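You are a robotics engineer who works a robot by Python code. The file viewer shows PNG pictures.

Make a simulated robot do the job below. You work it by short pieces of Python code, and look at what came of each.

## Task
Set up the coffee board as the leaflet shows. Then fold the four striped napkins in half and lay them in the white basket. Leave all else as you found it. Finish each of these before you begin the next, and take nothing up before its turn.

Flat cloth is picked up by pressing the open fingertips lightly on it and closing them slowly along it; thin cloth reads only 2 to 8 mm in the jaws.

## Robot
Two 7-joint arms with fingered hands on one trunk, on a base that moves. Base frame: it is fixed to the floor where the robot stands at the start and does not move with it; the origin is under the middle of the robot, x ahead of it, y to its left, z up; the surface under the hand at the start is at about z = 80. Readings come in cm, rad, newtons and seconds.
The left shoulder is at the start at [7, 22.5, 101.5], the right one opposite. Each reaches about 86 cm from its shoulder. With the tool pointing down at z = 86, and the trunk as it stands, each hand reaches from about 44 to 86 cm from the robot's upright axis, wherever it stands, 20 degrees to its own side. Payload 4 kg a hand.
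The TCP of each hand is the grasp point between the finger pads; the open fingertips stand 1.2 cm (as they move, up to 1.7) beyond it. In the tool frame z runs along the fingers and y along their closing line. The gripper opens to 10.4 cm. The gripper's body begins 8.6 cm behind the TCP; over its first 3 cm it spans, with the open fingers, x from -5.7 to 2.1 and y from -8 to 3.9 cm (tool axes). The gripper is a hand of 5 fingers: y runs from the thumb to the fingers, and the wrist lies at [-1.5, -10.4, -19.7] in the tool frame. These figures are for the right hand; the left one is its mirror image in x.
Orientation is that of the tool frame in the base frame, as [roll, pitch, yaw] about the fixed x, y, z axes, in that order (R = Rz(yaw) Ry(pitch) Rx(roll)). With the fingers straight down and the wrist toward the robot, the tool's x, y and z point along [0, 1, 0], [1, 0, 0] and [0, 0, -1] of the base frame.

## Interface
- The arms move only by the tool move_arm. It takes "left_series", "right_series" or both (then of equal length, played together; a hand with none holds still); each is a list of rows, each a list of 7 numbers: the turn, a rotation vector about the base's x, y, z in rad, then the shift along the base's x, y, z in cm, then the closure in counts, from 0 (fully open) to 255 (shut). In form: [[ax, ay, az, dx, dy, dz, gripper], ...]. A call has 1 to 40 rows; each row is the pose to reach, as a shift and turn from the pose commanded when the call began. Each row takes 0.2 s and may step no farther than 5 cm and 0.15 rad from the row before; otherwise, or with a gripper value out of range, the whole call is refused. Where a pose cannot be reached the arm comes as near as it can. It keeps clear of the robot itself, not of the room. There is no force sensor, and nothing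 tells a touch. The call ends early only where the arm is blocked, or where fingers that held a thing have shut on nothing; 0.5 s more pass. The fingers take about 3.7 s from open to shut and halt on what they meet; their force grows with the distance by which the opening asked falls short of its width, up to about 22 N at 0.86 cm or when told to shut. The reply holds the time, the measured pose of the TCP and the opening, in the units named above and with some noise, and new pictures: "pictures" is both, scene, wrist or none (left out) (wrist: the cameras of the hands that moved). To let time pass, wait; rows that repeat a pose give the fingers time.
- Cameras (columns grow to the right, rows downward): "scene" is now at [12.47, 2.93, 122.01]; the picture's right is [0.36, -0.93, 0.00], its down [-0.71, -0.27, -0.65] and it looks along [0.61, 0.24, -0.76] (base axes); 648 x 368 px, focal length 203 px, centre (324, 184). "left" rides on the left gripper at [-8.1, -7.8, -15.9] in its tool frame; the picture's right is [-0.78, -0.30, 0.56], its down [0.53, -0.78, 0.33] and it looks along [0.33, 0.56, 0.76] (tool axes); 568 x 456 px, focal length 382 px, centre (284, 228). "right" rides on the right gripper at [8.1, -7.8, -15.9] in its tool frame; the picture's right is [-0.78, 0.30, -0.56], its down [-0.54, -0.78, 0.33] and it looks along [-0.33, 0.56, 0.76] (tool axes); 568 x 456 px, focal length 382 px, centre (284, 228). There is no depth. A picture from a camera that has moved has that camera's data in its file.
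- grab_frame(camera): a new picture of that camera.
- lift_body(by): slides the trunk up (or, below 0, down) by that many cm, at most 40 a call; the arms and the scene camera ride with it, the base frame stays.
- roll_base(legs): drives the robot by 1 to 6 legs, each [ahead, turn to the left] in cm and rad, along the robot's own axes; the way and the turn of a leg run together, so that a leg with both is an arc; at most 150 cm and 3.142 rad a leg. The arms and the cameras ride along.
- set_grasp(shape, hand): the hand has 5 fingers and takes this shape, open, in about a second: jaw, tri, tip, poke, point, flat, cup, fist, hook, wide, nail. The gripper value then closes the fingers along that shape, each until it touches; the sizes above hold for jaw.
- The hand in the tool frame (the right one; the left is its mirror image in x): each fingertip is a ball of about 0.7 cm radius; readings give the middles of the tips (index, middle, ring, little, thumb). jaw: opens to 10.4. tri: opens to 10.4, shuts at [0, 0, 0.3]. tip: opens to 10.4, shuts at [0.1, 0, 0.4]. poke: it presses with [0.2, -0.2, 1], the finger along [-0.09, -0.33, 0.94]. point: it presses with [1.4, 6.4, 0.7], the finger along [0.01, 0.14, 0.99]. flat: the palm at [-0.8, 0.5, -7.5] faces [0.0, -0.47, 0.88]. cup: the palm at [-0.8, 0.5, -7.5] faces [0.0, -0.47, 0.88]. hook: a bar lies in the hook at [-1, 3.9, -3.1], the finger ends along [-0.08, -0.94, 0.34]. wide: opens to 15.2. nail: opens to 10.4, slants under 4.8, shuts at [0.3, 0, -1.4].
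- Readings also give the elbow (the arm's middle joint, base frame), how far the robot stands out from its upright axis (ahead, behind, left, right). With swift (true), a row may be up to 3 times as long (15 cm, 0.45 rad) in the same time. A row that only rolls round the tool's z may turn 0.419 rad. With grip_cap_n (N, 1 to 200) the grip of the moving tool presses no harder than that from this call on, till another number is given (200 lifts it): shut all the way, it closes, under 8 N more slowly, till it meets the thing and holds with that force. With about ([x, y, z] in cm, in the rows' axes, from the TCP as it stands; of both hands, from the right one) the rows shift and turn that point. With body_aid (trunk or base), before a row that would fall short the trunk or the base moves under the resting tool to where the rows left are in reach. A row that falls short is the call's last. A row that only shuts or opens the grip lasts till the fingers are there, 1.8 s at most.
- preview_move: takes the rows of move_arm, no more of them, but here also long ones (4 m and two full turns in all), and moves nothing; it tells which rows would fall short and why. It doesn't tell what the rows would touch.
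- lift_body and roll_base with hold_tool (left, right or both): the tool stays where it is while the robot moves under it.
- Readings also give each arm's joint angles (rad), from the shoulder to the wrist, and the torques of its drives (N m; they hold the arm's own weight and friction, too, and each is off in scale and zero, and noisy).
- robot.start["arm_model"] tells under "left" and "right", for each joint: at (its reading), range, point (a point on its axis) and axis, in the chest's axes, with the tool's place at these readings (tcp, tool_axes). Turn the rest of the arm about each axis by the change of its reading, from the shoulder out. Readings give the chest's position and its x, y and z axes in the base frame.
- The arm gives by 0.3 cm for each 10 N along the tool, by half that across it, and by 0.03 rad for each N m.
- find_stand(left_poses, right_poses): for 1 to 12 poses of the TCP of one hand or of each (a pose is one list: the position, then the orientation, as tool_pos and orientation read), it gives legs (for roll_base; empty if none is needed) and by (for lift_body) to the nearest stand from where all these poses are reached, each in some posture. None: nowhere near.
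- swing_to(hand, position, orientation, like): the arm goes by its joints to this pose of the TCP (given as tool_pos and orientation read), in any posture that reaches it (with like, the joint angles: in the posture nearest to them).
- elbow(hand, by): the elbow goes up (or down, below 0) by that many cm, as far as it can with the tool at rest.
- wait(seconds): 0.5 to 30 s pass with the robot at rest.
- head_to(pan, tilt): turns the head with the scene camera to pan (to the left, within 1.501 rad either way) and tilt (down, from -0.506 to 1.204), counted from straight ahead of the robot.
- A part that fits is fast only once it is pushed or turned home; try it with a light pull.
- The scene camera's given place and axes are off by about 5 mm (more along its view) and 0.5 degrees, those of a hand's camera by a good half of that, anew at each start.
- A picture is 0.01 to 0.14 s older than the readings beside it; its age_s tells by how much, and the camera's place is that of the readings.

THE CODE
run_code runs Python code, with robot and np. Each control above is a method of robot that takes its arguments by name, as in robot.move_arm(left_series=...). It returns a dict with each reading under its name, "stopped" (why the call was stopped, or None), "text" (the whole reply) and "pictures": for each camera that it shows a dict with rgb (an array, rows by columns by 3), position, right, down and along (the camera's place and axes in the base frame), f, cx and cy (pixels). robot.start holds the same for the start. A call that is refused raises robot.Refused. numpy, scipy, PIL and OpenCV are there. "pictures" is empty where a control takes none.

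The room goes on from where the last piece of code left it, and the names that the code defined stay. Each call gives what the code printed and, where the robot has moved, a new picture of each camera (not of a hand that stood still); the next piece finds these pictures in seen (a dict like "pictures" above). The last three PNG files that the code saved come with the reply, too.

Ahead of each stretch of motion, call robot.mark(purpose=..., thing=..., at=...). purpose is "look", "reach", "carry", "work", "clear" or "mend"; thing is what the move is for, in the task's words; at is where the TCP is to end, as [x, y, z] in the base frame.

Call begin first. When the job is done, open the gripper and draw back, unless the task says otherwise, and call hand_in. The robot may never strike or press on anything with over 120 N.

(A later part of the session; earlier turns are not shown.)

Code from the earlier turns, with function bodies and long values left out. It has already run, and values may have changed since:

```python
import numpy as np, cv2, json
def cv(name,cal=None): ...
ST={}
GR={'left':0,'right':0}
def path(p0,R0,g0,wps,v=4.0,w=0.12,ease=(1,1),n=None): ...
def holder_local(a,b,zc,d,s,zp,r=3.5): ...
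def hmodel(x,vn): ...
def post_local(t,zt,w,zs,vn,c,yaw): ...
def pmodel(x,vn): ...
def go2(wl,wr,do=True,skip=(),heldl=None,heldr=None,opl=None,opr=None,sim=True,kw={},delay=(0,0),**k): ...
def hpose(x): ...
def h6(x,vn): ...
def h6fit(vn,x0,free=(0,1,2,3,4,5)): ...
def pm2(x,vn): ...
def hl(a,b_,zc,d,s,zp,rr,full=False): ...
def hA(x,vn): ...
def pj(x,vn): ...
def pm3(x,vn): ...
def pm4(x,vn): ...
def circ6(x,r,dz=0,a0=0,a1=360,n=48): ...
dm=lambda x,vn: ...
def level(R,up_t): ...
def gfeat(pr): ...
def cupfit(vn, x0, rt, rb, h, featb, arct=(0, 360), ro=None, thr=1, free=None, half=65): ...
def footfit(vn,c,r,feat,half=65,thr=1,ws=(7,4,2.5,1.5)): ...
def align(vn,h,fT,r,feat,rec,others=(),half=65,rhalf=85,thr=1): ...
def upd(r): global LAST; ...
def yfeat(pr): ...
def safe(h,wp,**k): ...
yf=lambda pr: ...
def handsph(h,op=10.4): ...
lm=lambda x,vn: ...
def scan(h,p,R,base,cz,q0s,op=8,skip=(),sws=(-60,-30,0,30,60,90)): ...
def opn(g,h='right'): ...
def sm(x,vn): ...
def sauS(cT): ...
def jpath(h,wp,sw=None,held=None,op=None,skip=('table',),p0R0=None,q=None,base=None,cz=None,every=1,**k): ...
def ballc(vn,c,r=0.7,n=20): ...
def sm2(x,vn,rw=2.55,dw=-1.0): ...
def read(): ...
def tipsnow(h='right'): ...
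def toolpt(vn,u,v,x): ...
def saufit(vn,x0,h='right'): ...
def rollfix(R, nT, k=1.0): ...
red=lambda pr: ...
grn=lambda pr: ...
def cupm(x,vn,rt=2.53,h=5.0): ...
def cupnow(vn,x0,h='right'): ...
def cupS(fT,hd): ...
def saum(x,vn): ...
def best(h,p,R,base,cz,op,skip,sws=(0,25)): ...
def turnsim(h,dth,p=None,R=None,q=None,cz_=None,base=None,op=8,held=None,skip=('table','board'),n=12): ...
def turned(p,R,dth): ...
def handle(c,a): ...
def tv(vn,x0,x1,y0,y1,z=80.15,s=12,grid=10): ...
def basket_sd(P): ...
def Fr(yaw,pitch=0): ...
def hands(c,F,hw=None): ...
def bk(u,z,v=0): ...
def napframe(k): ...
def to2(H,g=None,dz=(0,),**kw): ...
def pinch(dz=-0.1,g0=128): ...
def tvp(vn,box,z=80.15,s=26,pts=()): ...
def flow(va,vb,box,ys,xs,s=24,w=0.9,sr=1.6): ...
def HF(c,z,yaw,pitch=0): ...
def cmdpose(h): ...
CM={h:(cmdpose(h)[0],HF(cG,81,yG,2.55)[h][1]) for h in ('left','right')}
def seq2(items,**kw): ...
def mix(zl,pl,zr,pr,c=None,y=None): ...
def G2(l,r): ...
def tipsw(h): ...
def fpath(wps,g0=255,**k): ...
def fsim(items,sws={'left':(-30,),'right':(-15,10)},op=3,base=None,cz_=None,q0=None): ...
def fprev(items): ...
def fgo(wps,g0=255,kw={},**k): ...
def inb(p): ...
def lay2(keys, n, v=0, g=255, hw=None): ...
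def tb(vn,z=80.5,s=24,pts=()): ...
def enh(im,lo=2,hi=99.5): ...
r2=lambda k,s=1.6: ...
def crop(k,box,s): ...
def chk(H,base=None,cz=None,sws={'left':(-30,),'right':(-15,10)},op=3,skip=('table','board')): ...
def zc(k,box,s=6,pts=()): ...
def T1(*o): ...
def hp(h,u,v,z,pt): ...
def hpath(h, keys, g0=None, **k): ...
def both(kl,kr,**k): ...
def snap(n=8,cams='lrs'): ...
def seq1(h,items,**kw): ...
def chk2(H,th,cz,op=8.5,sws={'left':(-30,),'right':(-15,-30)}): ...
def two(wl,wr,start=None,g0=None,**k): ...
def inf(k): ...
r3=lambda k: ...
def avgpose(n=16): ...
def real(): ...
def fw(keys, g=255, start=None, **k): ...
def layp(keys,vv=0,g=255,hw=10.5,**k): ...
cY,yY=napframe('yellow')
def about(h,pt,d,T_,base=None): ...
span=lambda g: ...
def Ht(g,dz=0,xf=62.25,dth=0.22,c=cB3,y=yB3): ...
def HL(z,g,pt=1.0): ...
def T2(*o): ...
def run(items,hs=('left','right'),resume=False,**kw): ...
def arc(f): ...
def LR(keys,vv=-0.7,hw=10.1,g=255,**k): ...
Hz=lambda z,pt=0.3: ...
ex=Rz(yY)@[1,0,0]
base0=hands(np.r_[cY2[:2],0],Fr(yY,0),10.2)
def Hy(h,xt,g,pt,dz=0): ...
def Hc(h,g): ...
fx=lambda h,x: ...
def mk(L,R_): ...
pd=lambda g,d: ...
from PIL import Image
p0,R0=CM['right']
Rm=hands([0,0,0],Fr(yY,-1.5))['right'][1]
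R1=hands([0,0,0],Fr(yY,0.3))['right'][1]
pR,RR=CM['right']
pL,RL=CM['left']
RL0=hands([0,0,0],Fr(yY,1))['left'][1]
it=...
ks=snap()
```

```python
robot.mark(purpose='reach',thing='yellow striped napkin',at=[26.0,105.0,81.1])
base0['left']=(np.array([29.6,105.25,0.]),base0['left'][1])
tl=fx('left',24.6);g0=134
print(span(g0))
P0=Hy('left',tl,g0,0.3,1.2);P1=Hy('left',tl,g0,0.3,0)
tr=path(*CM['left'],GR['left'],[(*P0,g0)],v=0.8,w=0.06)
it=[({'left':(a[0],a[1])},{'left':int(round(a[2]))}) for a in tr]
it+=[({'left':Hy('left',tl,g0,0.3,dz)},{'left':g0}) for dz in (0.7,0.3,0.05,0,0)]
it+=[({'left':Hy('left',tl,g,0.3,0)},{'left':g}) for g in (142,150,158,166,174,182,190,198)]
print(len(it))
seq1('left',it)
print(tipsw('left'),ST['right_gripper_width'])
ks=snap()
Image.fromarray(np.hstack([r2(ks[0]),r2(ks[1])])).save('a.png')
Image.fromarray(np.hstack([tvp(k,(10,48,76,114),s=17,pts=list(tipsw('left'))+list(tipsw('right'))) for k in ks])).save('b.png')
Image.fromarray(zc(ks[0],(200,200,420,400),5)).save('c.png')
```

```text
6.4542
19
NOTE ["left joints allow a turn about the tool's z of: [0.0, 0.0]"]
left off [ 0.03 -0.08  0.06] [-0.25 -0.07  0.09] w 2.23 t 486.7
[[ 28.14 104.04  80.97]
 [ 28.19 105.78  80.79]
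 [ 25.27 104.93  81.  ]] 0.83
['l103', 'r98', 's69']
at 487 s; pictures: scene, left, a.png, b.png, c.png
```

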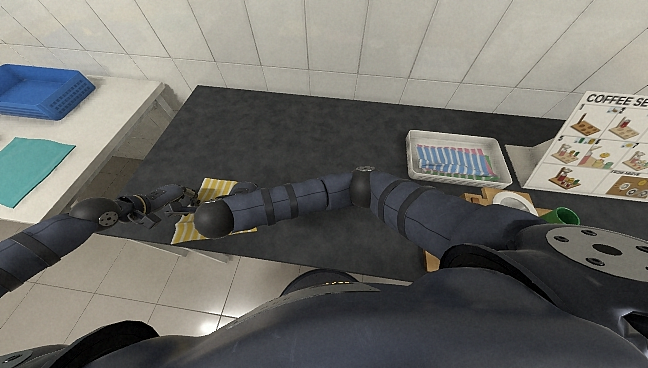

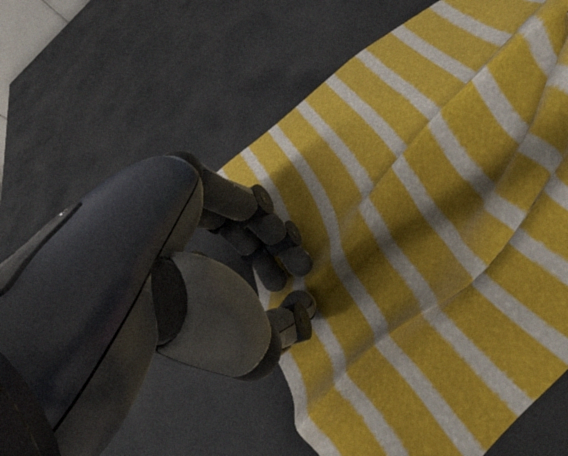

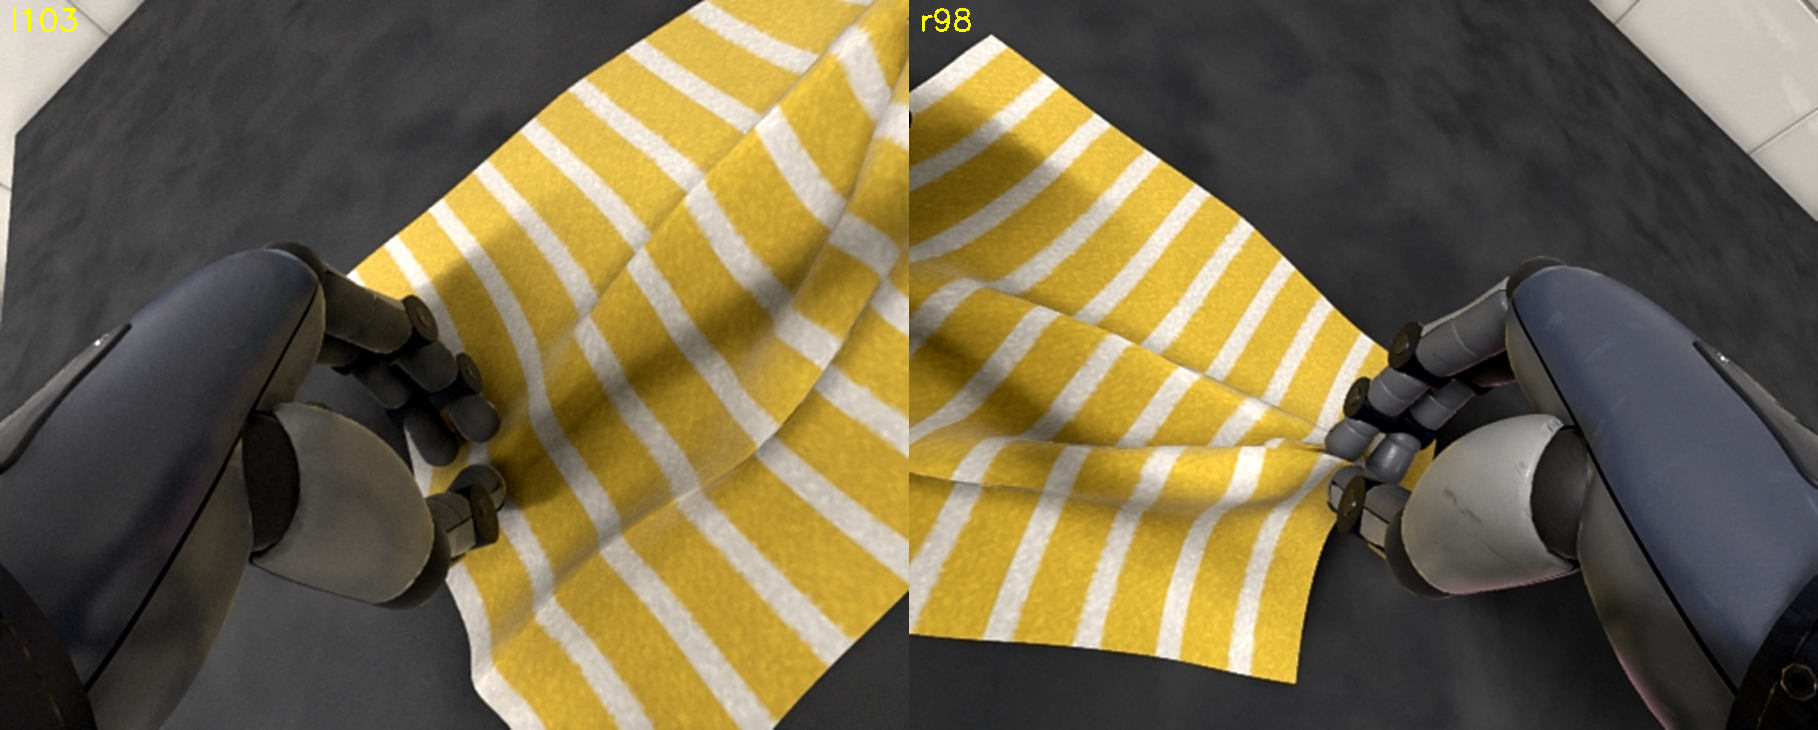

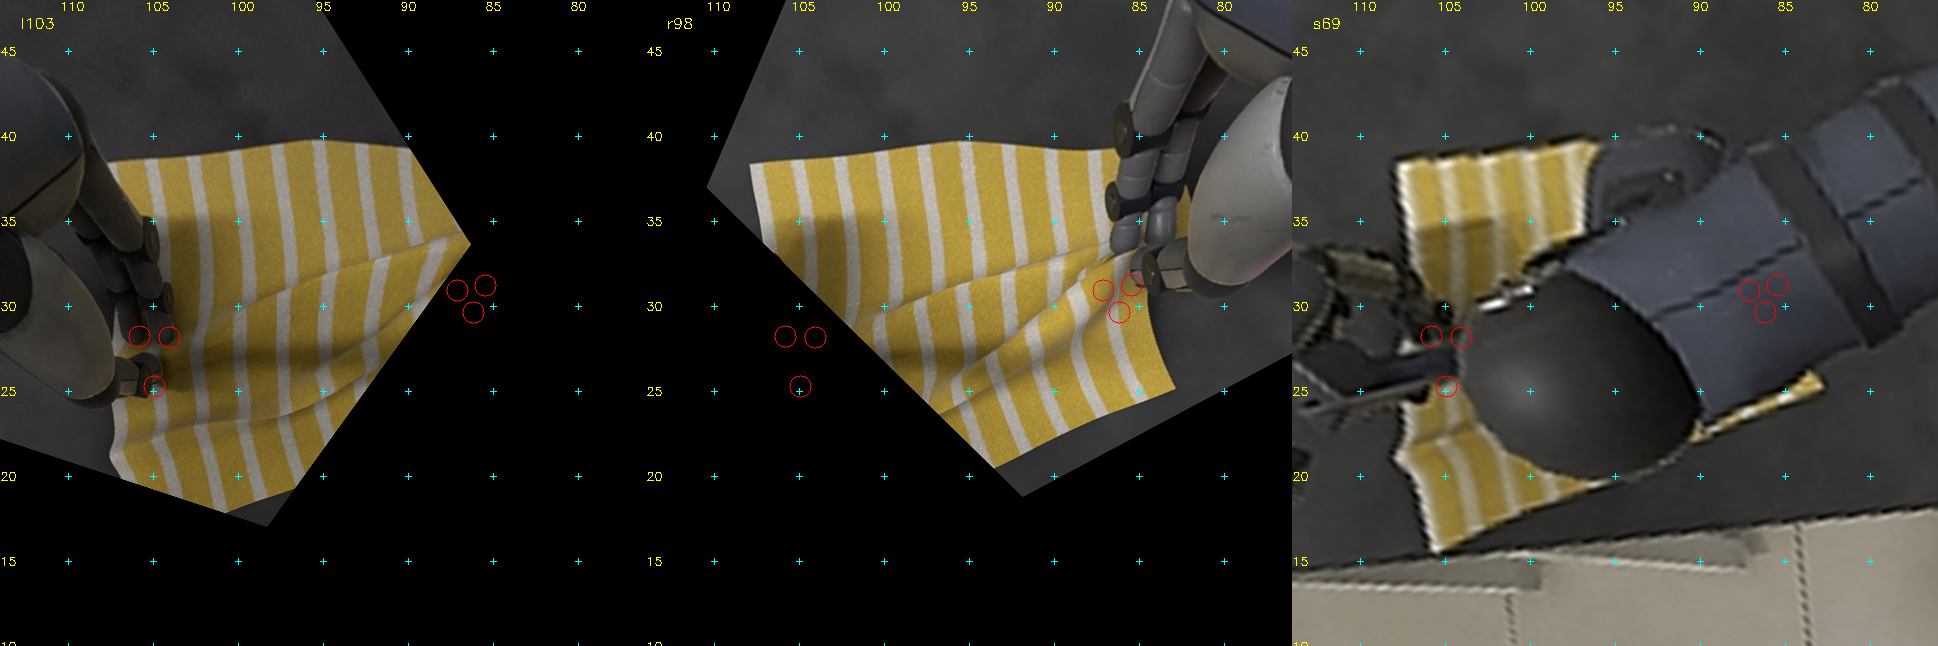

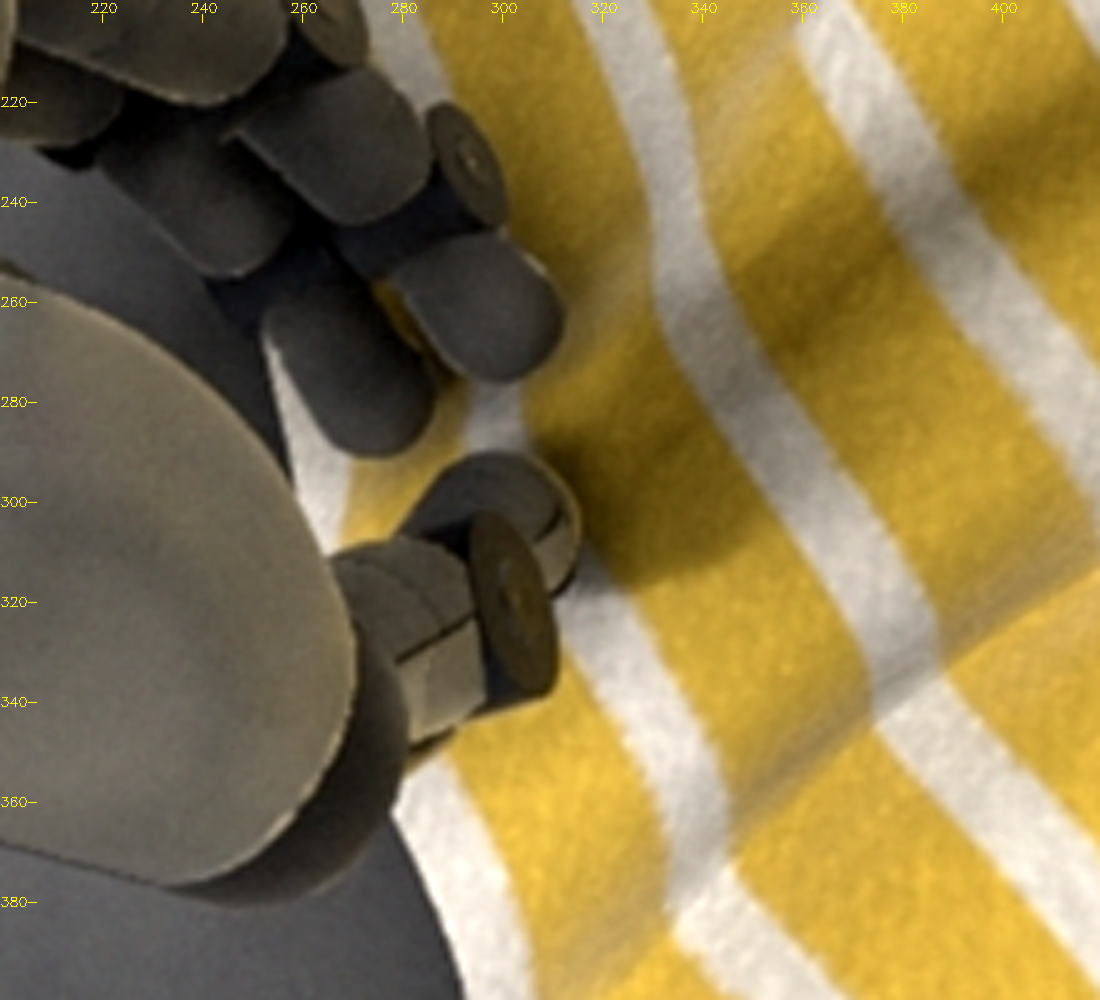

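```python
print(ST['left_fingertips'],ST['right_fingertips'])
robot.mark(purpose='mend',thing='yellow striped napkin',at=[26.2,105.0,81.05])
tl=fx('left',23.2);g0=146
pt0=0.3+pd(g0,0.18);print(span(g0),pt0)
def HL(xt,g,d,z,s=None):
    s=span(g) if s is None else s
    pt=0.3+np.degrees(np.arcsin(d/s))
    return (base0['left'][0]+ex*(xt+s/2)+[0,0,z],hands([0,0,0],Fr(yY,pt))['left'][1])
p0,R0=CM['left']
it=[({'left':(p0+[0,0,0.6],R0)},{'left':198})]
P=HL(tl,g0,0.18,81.9)
it+=[({'left':((p0+P[0])/2+[0,0,0.4],P[1])},{'left':172}),({'left':P},{'left':g0})]
it+=[({'left':HL(tl,g0,0.18,z)},{'left':g0}) for z in (81.6,81.3,81.1,81.03)]
seq1('left',it)
print(tipsw('left'),ST['left_fingertips'],ST['right_gripper_width'])
ks=snap(8,'l')
Image.fromarray(np.hstack([r2(ks[0]),cv2.resize(tvp(ks[0],(10,48,76,114),s=17,pts=list(tipsw('left'))),(729,730))[:r2(ks[0]).shape[0]]])).save('a.png')
```

```text
[[-0.83, 1.6, 0.25], [0.92, 1.61, 0.27], [2.42, -0.67, -5.78], [3.57, -0.79, -6.43], [-0.01, -1.29, 0.12]] [[0.86, 1.01, 0.4], [-0.82, 0.99, 0.21], [-2.51, -0.42, -6.53], [-3.72, -0.66, -6.96], [0.16, -0.4, 0.07]]
5.971800000000001 2.0272518473540324
NOTE ["left joints allow a turn about the tool's z of: [0.0, 0.0]"]
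left off [ 0.07 -0.03  0.3 ] [-0.02  0.21  0.09] w 4.23 t 488.2
[[ 29.31 103.92  81.08]
 [ 29.22 105.73  81.04]
 [ 23.28 104.96  80.99]] [[-0.92, 3.07, 0.43], [0.88, 2.94, 0.31], [2.35, -0.62, -5.59], [3.6, -0.84, -6.21], [-0.02, -2.98, 0.25]] 0.83
['l104']
at 488 s; pictures: scene, left, a.png
```

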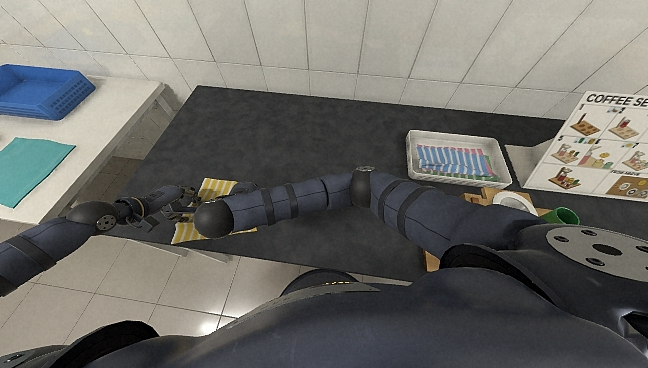

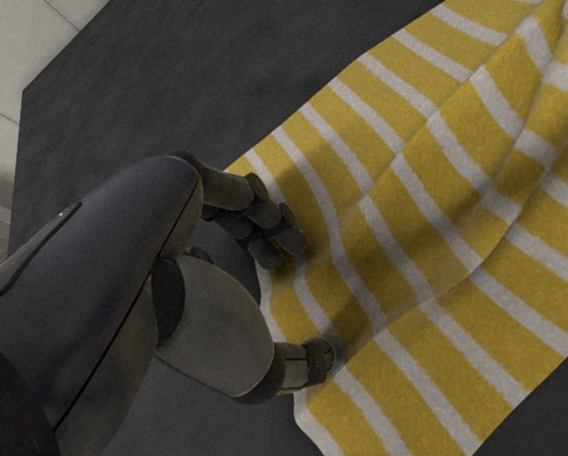

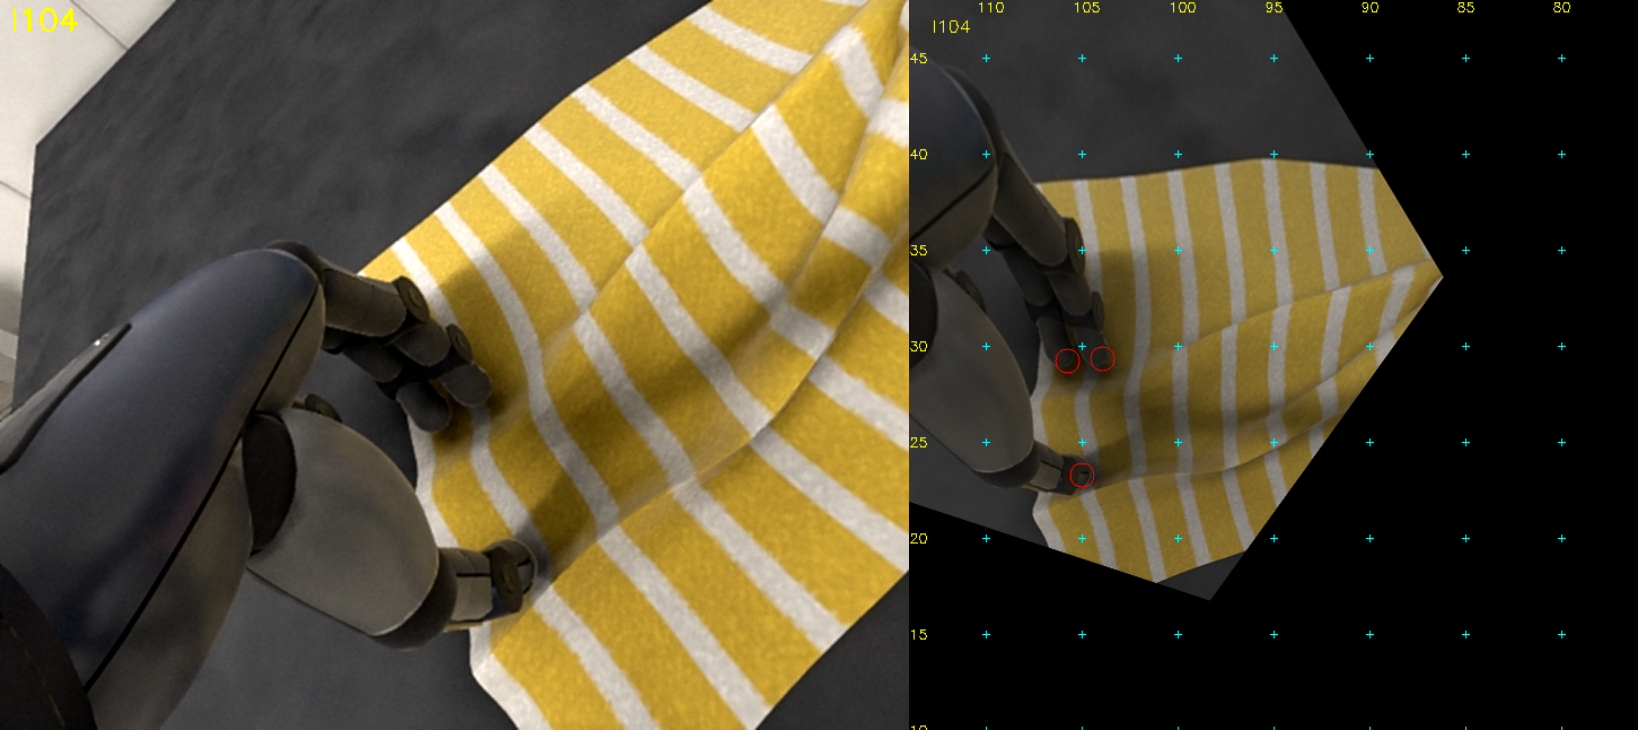

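```python
xf=tl+span(146)
def HLf(xf,g,d,z,s): return HL(xf-s,g,d,z,s)
sp=lambda g:np.interp(g,[70,146,198,255],[9.05,5.97,3.5,1.5])
it=[({'left':HLf(xf,g,0.1,81.06,sp(g))},{'left':g}) for g in (152,158,164,170,176,182,186)]
seq1('left',it)
print(tipsw('left'),ST['left_fingertips'],ST['right_gripper_width'])
ks=snap(8,'ls')
Image.fromarray(np.hstack([r2(ks[0]),cv2.resize(tvp(ks[0],(10,48,76,114),s=17,pts=list(tipsw('left'))),(729,730))[:r2(ks[0]).shape[0]]])).save('a.png')
Image.fromarray(zc(ks[0],(200,200,420,400),5)).save('c.png')
```

```text
NOTE ["left joints allow a turn about the tool's z of: [0.0, 0.0]"]
left off [ 0.06 -0.07  0.21] [-0.05  0.12  0.07] w 2.81 t 490.1
[[ 29.25 103.95  80.99]
 [ 29.3  105.79  80.91]
 [ 25.13 105.    80.92]] [[-0.95, 2.08, 0.42], [0.89, 2.09, 0.34], [2.5, -0.68, -5.47], [3.6, -0.84, -6.21], [0.0, -2.06, 0.29]] 0.83
['l105', 's70']
at 490 s; pictures: scene, left, a.png, c.png
```

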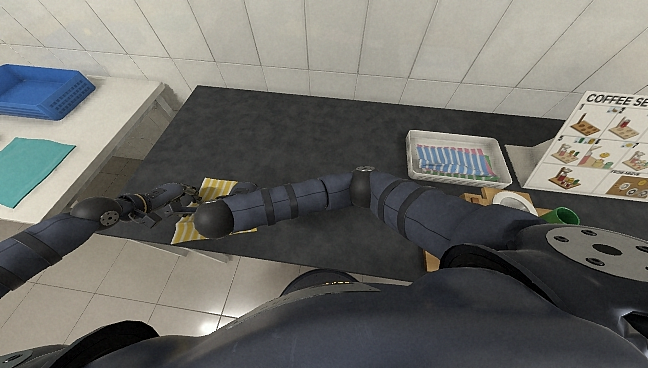

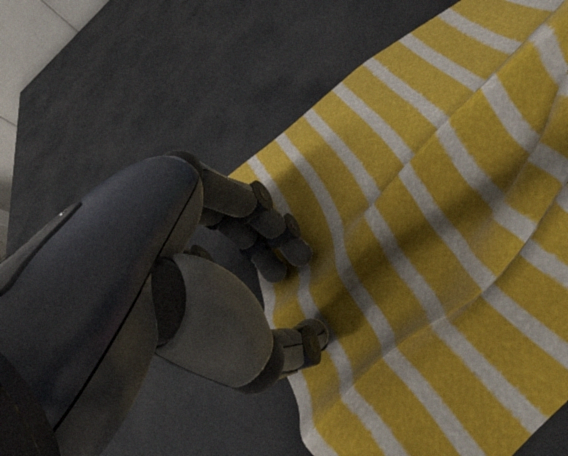

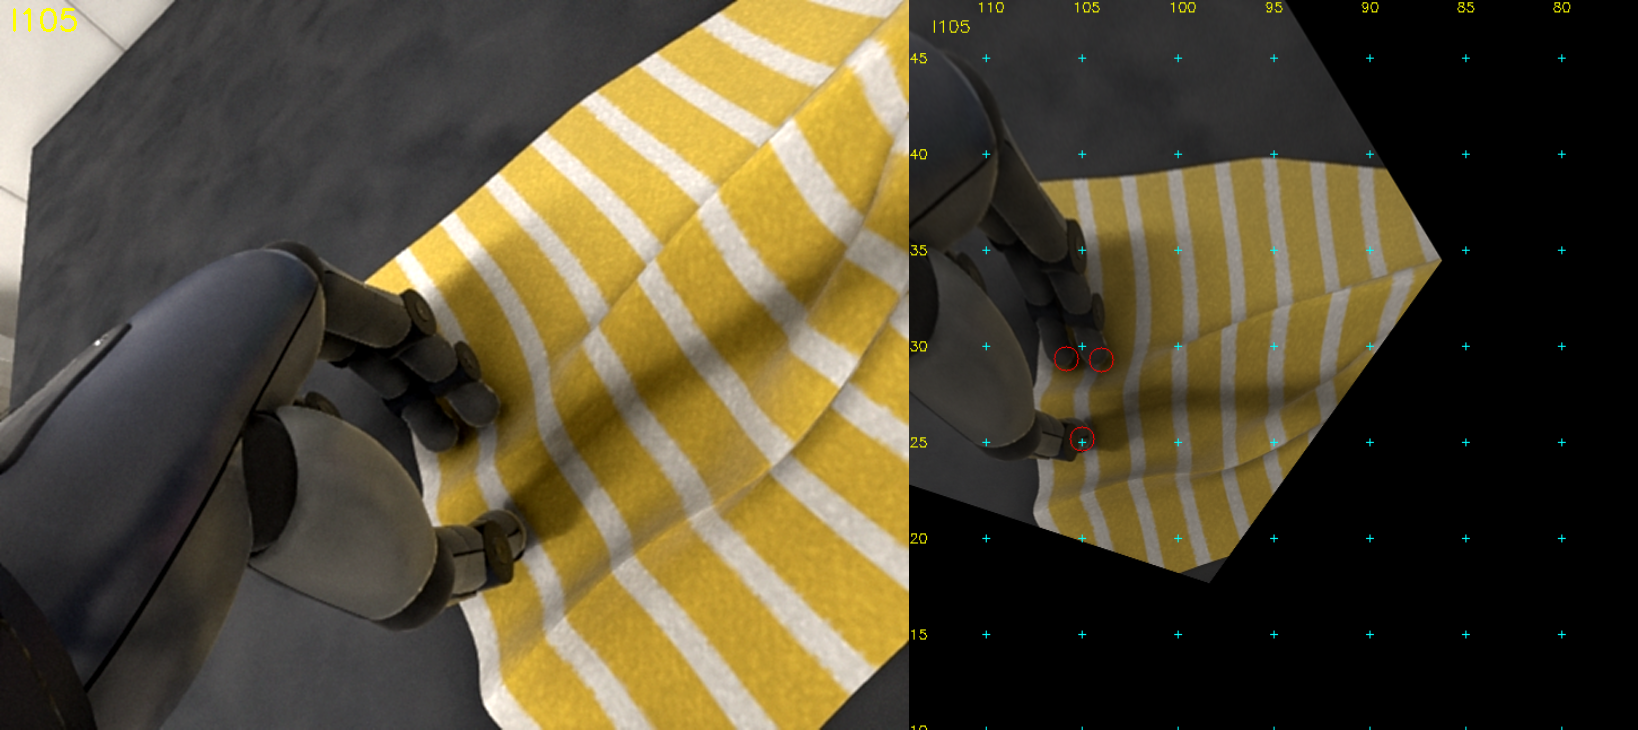

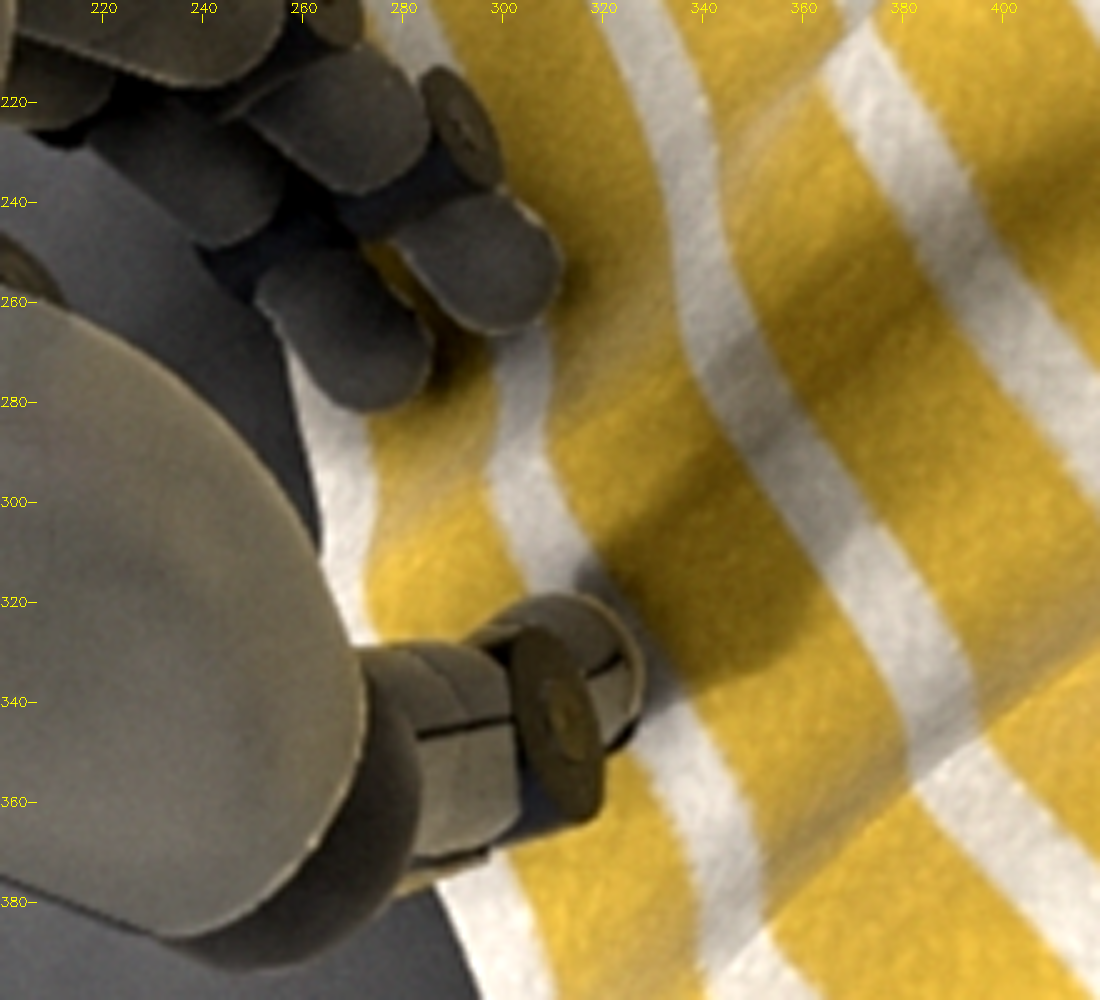

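```python
def HQ(xt,yt,yf,g,d,z):
    # thumb at (xt,yt), middle finger on the line y=yf
    s=sp(g);pt=0.3+np.degrees(np.arcsin(d/max(s,3)))
    R=hands([0,0,0],Fr(yY+YW,pt))['left'][1]
    th=np.array([0,-s/2,0.27]);p=np.array([xt,yt,0])-R@th;p[2]=z
    return p,R
YW=np.radians(-6.5)
g0=141;P=HQ(23.6,105.6,0,g0,0.03,81.05)
for q in ([0,-sp(g0)/2,.27],[0.89,sp(g0)/2,.34],[-0.93,sp(g0)/2,.42]): print(P[0]+P[1]@q)
p0,R0=CM['left']
tr=path(p0,R0,186,[(p0+[0,0,0.7],R0,186),(P[0]+[0,0,0.8],P[1],g0)],v=0.5,w=0.04)
it=[({'left':(a[0],a[1])},{'left':int(round(a[2]))}) for a in tr]
it+=[({'left':(P[0]+[0,0,dz],P[1])},{'left':g0}) for dz in (0.45,0.15,0,0)]
it+=[({'left':P},{'left':g}) for g in (147,153,159,165,171,177,183,189,195)]
print(len(it));robot.mark(purpose='mend',thing='yellow striped napkin',at=list(np.round(P[0],1)))
seq1('left',it);PLq=P
print(tipsw('left'),ST['left_fingertips'],ST['right_gripper_width'])
ks=snap(8,'ls')
Image.fromarray(np.hstack([r2(ks[0]),cv2.resize(tvp(ks[0],(10,48,76,114),s=17,pts=list(tipsw('left'))),(729,730))[:r2(ks[0]).shape[0]]])).save('a.png')
Image.fromarray(zc(ks[0],(200,200,420,400),5)).save('c.png')
```

```text
[ 23.6  105.6   80.75]
[ 29.84 105.63  80.67]
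[ 29.59 103.83  80.74]
20
NOTE ["left joints allow a turn about the tool's z of: [2.967, 0.0]"]
left off [ 0.04 -0.02  0.23] [-0.09 -0.31  0.27] w 2.25 t 495.7
[[ 28.39 104.01  80.95]
 [ 28.65 105.82  80.8 ]
 [ 24.77 105.4   80.87]] [[-0.9, 1.82, 0.44], [0.93, 1.84, 0.43], [2.49, -0.7, -5.7], [3.74, -0.86, -6.23], [0.0, -1.95, 0.38]] 0.83
['l106', 's71']
at 496 s; pictures: scene, left, a.png, c.png
```

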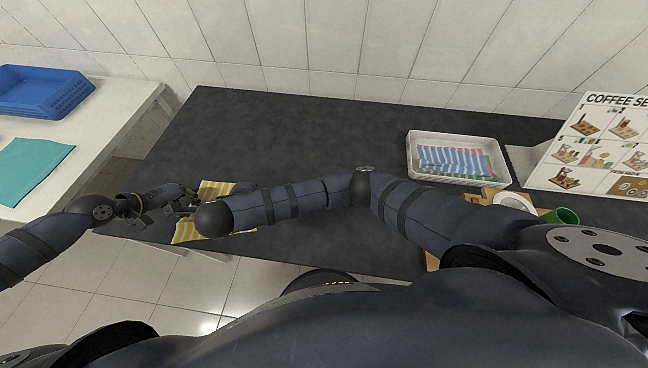

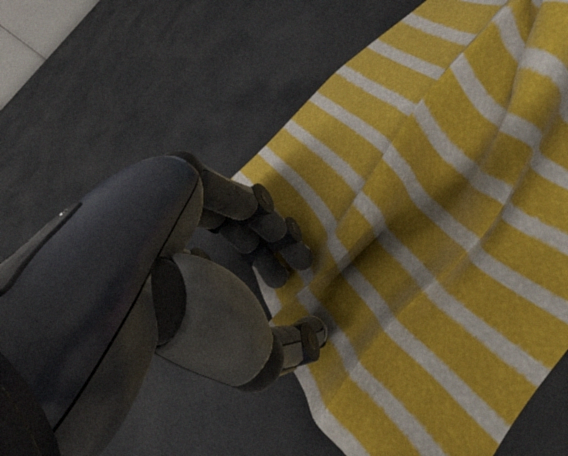

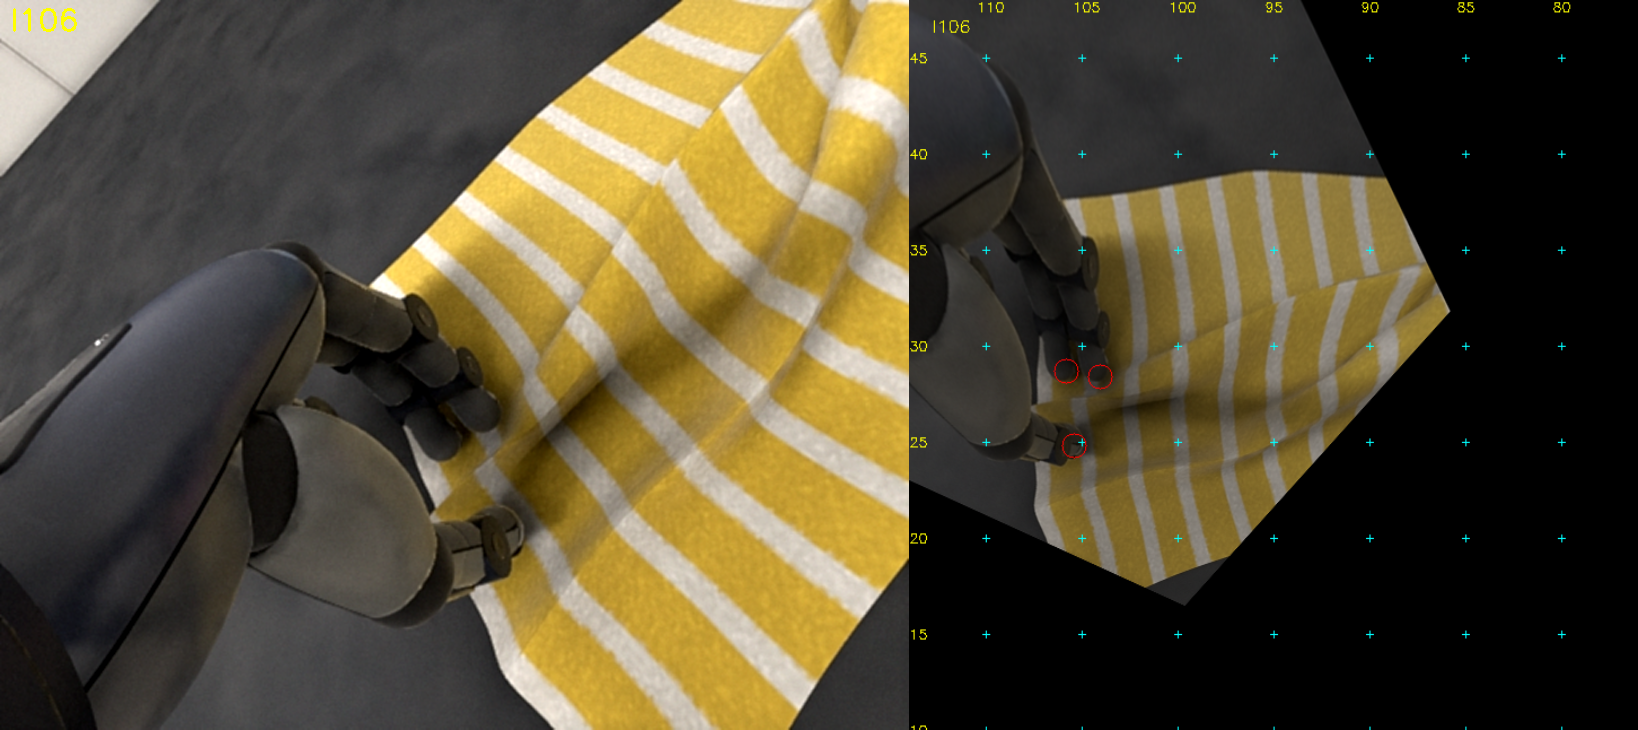

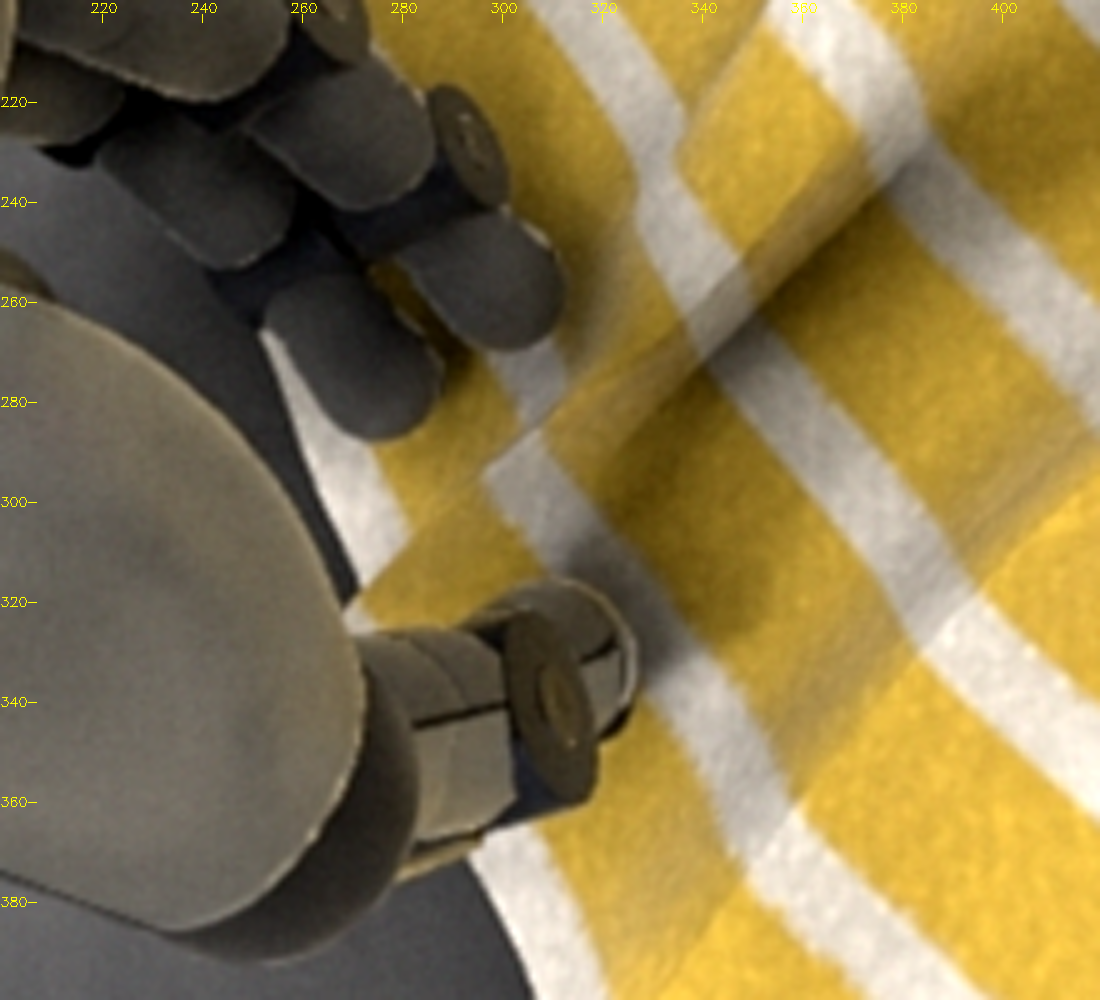

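```python
P=(PLq[0]+[0,0,0.03],PLq[1])
it=[({'left':P},{'left':g}) for g in (202,209,216,223,232,243,255,255)]
seq1('left',it)
print(tipsw('left'),ST['left_fingertips'],ST['right_gripper_width'])
ks=snap(8,'lrs')
Image.fromarray(np.hstack([r2(ks[0]),r2(ks[1])])).save('a.png')
Image.fromarray(np.hstack([tvp(k,(10,48,76,114),s=17,pts=list(tipsw('left'))+list(tipsw('right'))) for k in ks])).save('b.png')
Image.fromarray(zc(ks[0],(200,200,420,400),5)).save('c.png')
```

```text
NOTE ["left joints allow a turn about the tool's z of: [2.967, 0.0]"]
left off [ 0.   -0.02  0.04] [-0.19 -0.18  0.32] w 0.92 t 498.1
[[ 27.4  104.18  80.88]
 [ 27.56 106.    80.84]
 [ 26.   105.07  81.08]] [[-0.87, 0.86, 0.33], [0.95, 0.78, 0.21], [2.45, -0.39, -6.64], [3.69, -0.64, -7.08], [-0.19, -0.64, 0.05]] 0.83
['l107', 'r99', 's72']
at 498 s; pictures: scene, left, a.png, b.png, c.png
```

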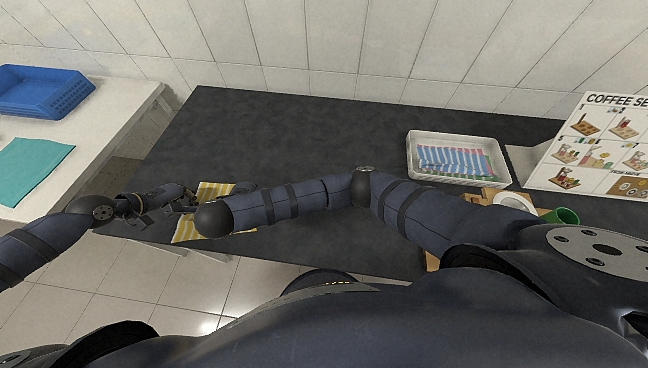

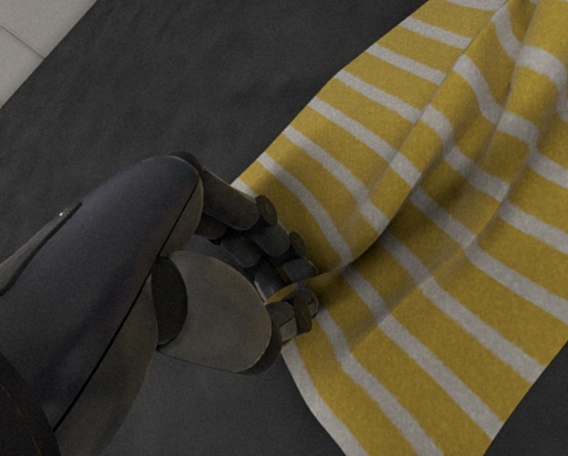

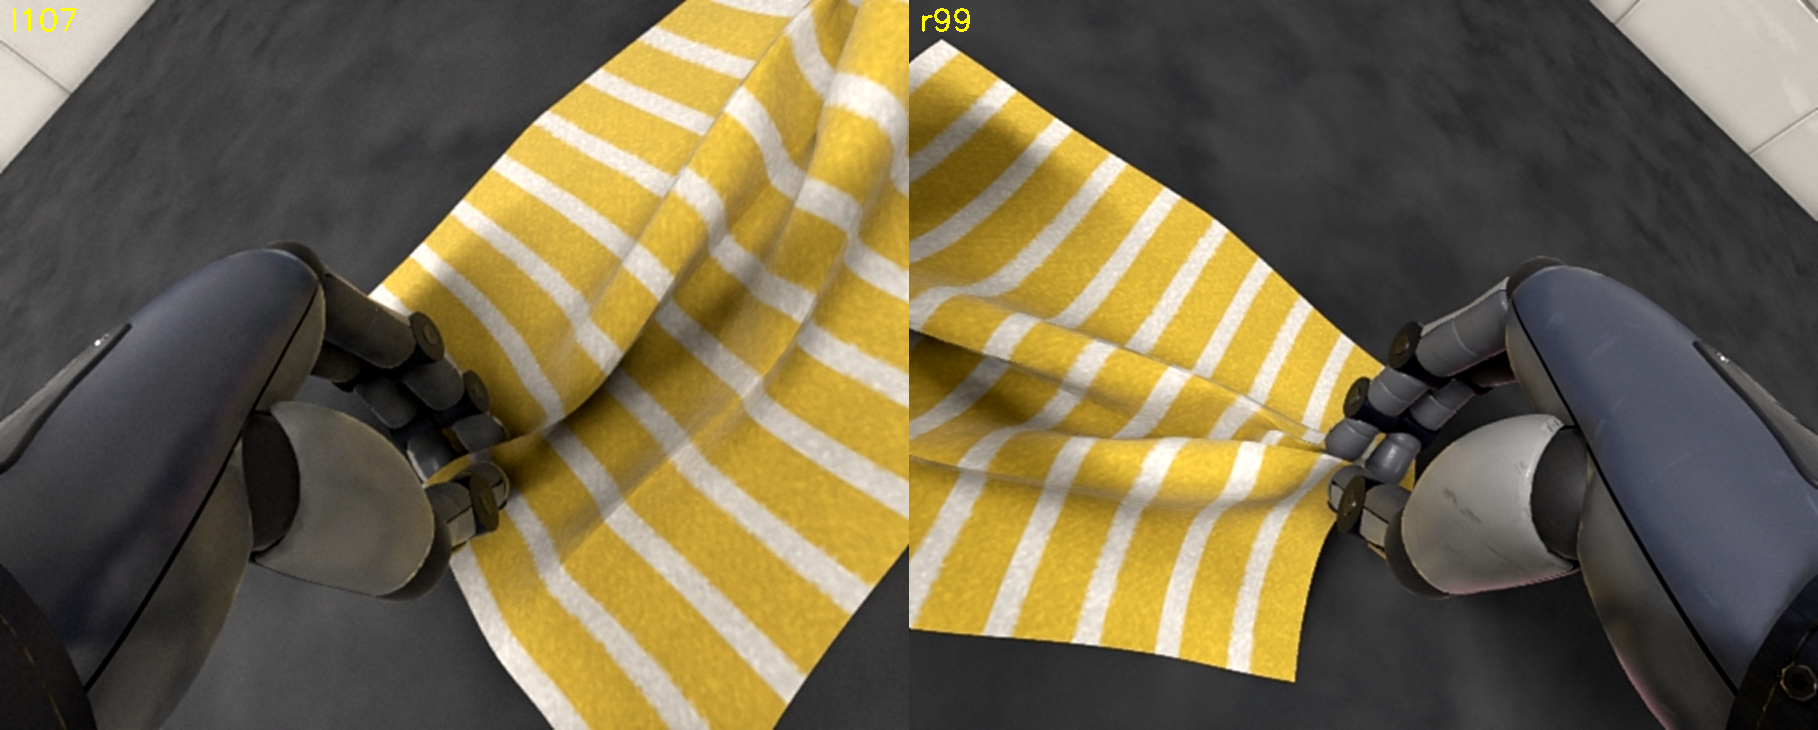

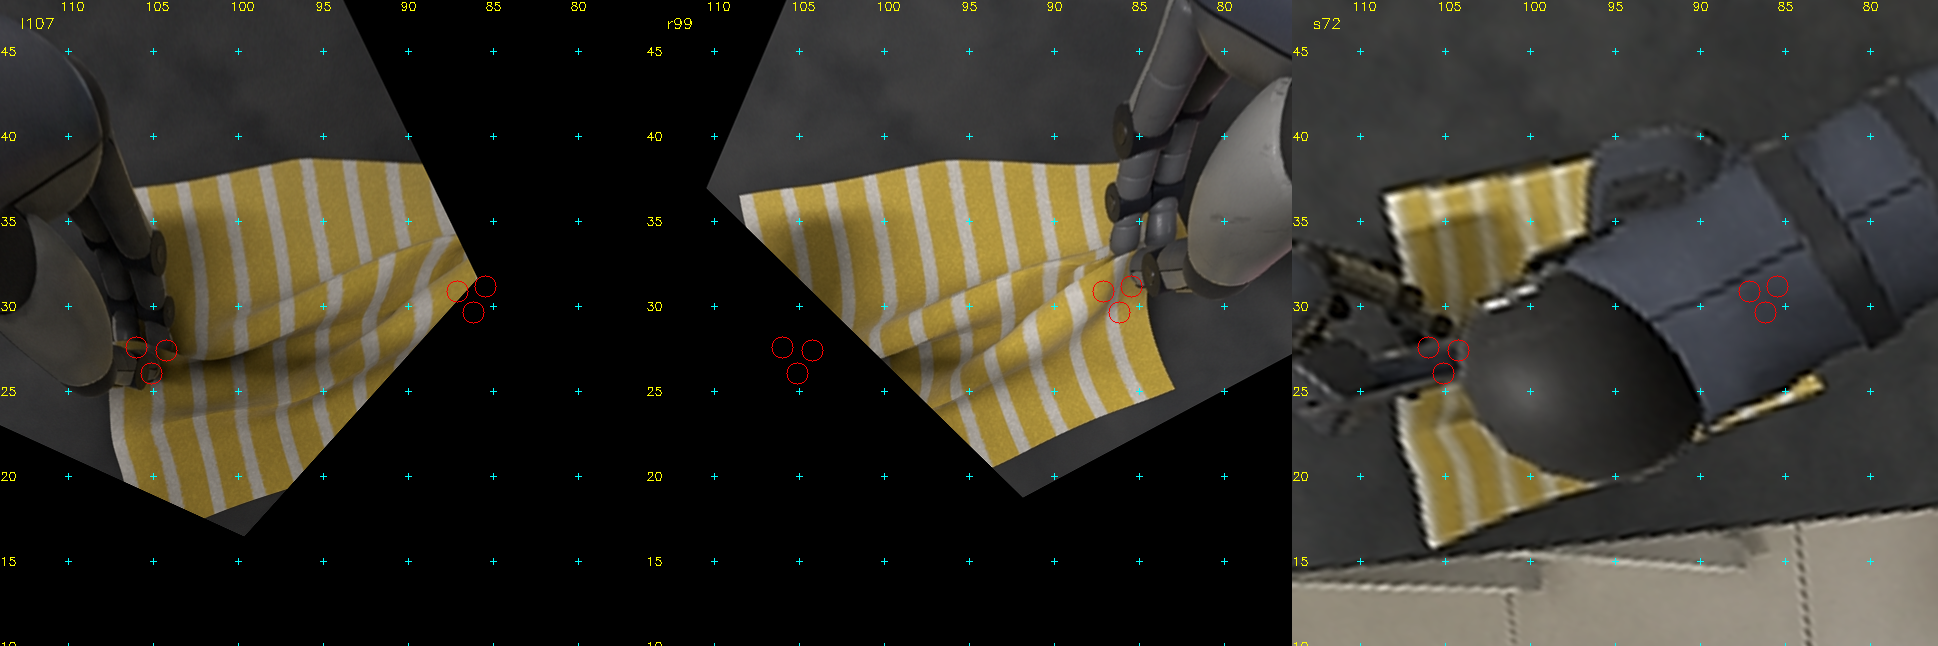

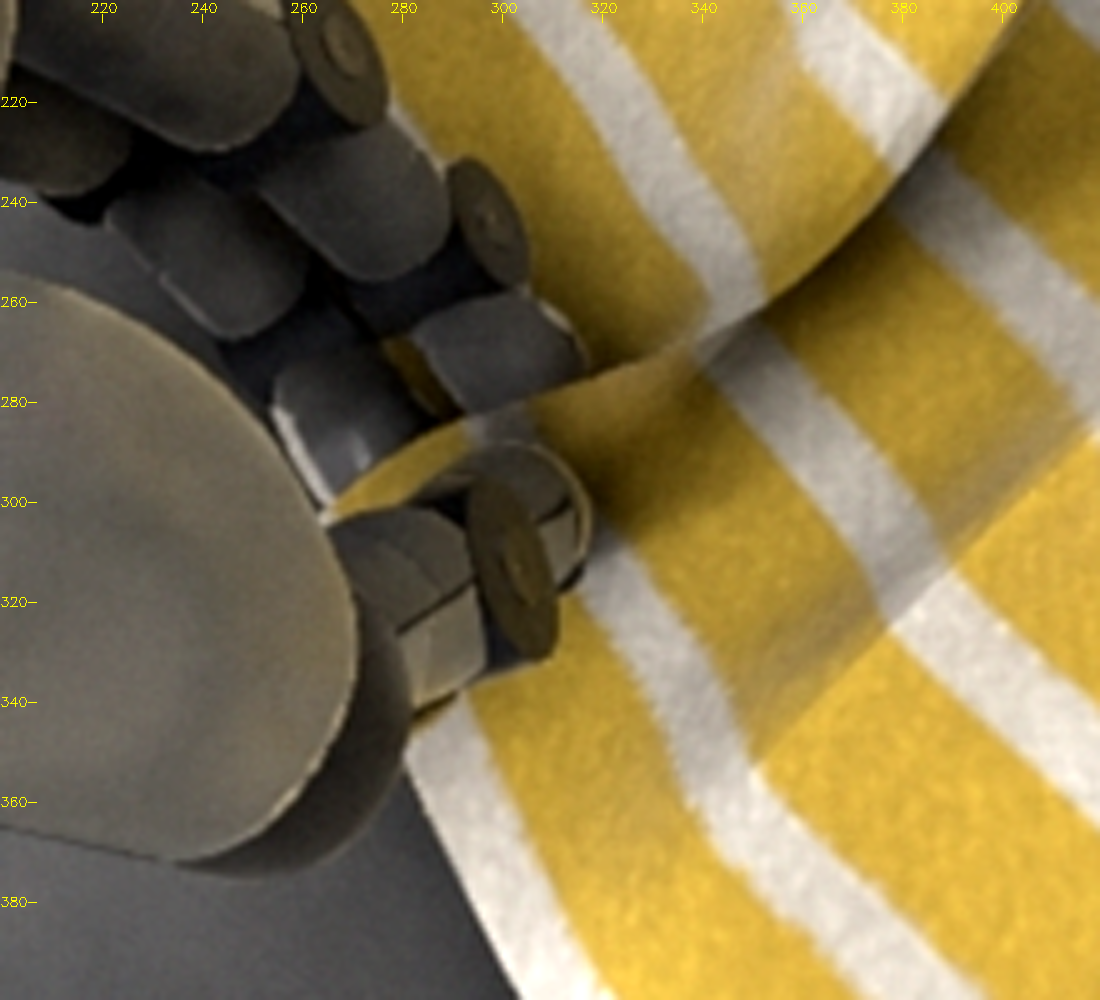

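```python
robot.mark(purpose='work',thing='yellow striped napkin',at=[27.6,106.6,85.8])
pL,RL=CM['left'];RL1=hands([0,0,0],Fr(yY,1))['left'][1]
tr=path(pL,RL,255,[(pL+[0,0.1,1.2],RL,255),(np.array([27.8,106.6,85.8]),RL1,255)],v=0.9,w=0.04)
it=[({'left':(a[0],a[1])},255) for a in tr];print(len(it))
run(it,hs=('left',))
ks=snap(8,'lrs')
Image.fromarray(np.hstack([r2(ks[0]),r2(ks[1])])).save('a.png')
Image.fromarray(np.hstack([tvp(k,(10,48,76,114),s=17,pts=list(tipsw('left'))+list(tipsw('right'))) for k in ks])).save('b.png')
Image.fromarray(zc(ks[1],(130,180,370,440),4)).save('c.png')
```

```text
8
NOTE ["left joints allow a turn about the tool's z of: [2.967, -2.793]"]
w [0.76, 0.83] off [array([ 0.01, -0.02,  0.02])] t 500.0
['l108', 'r100', 's73']
at 500 s; pictures: scene, left, a.png, b.png, c.png
```

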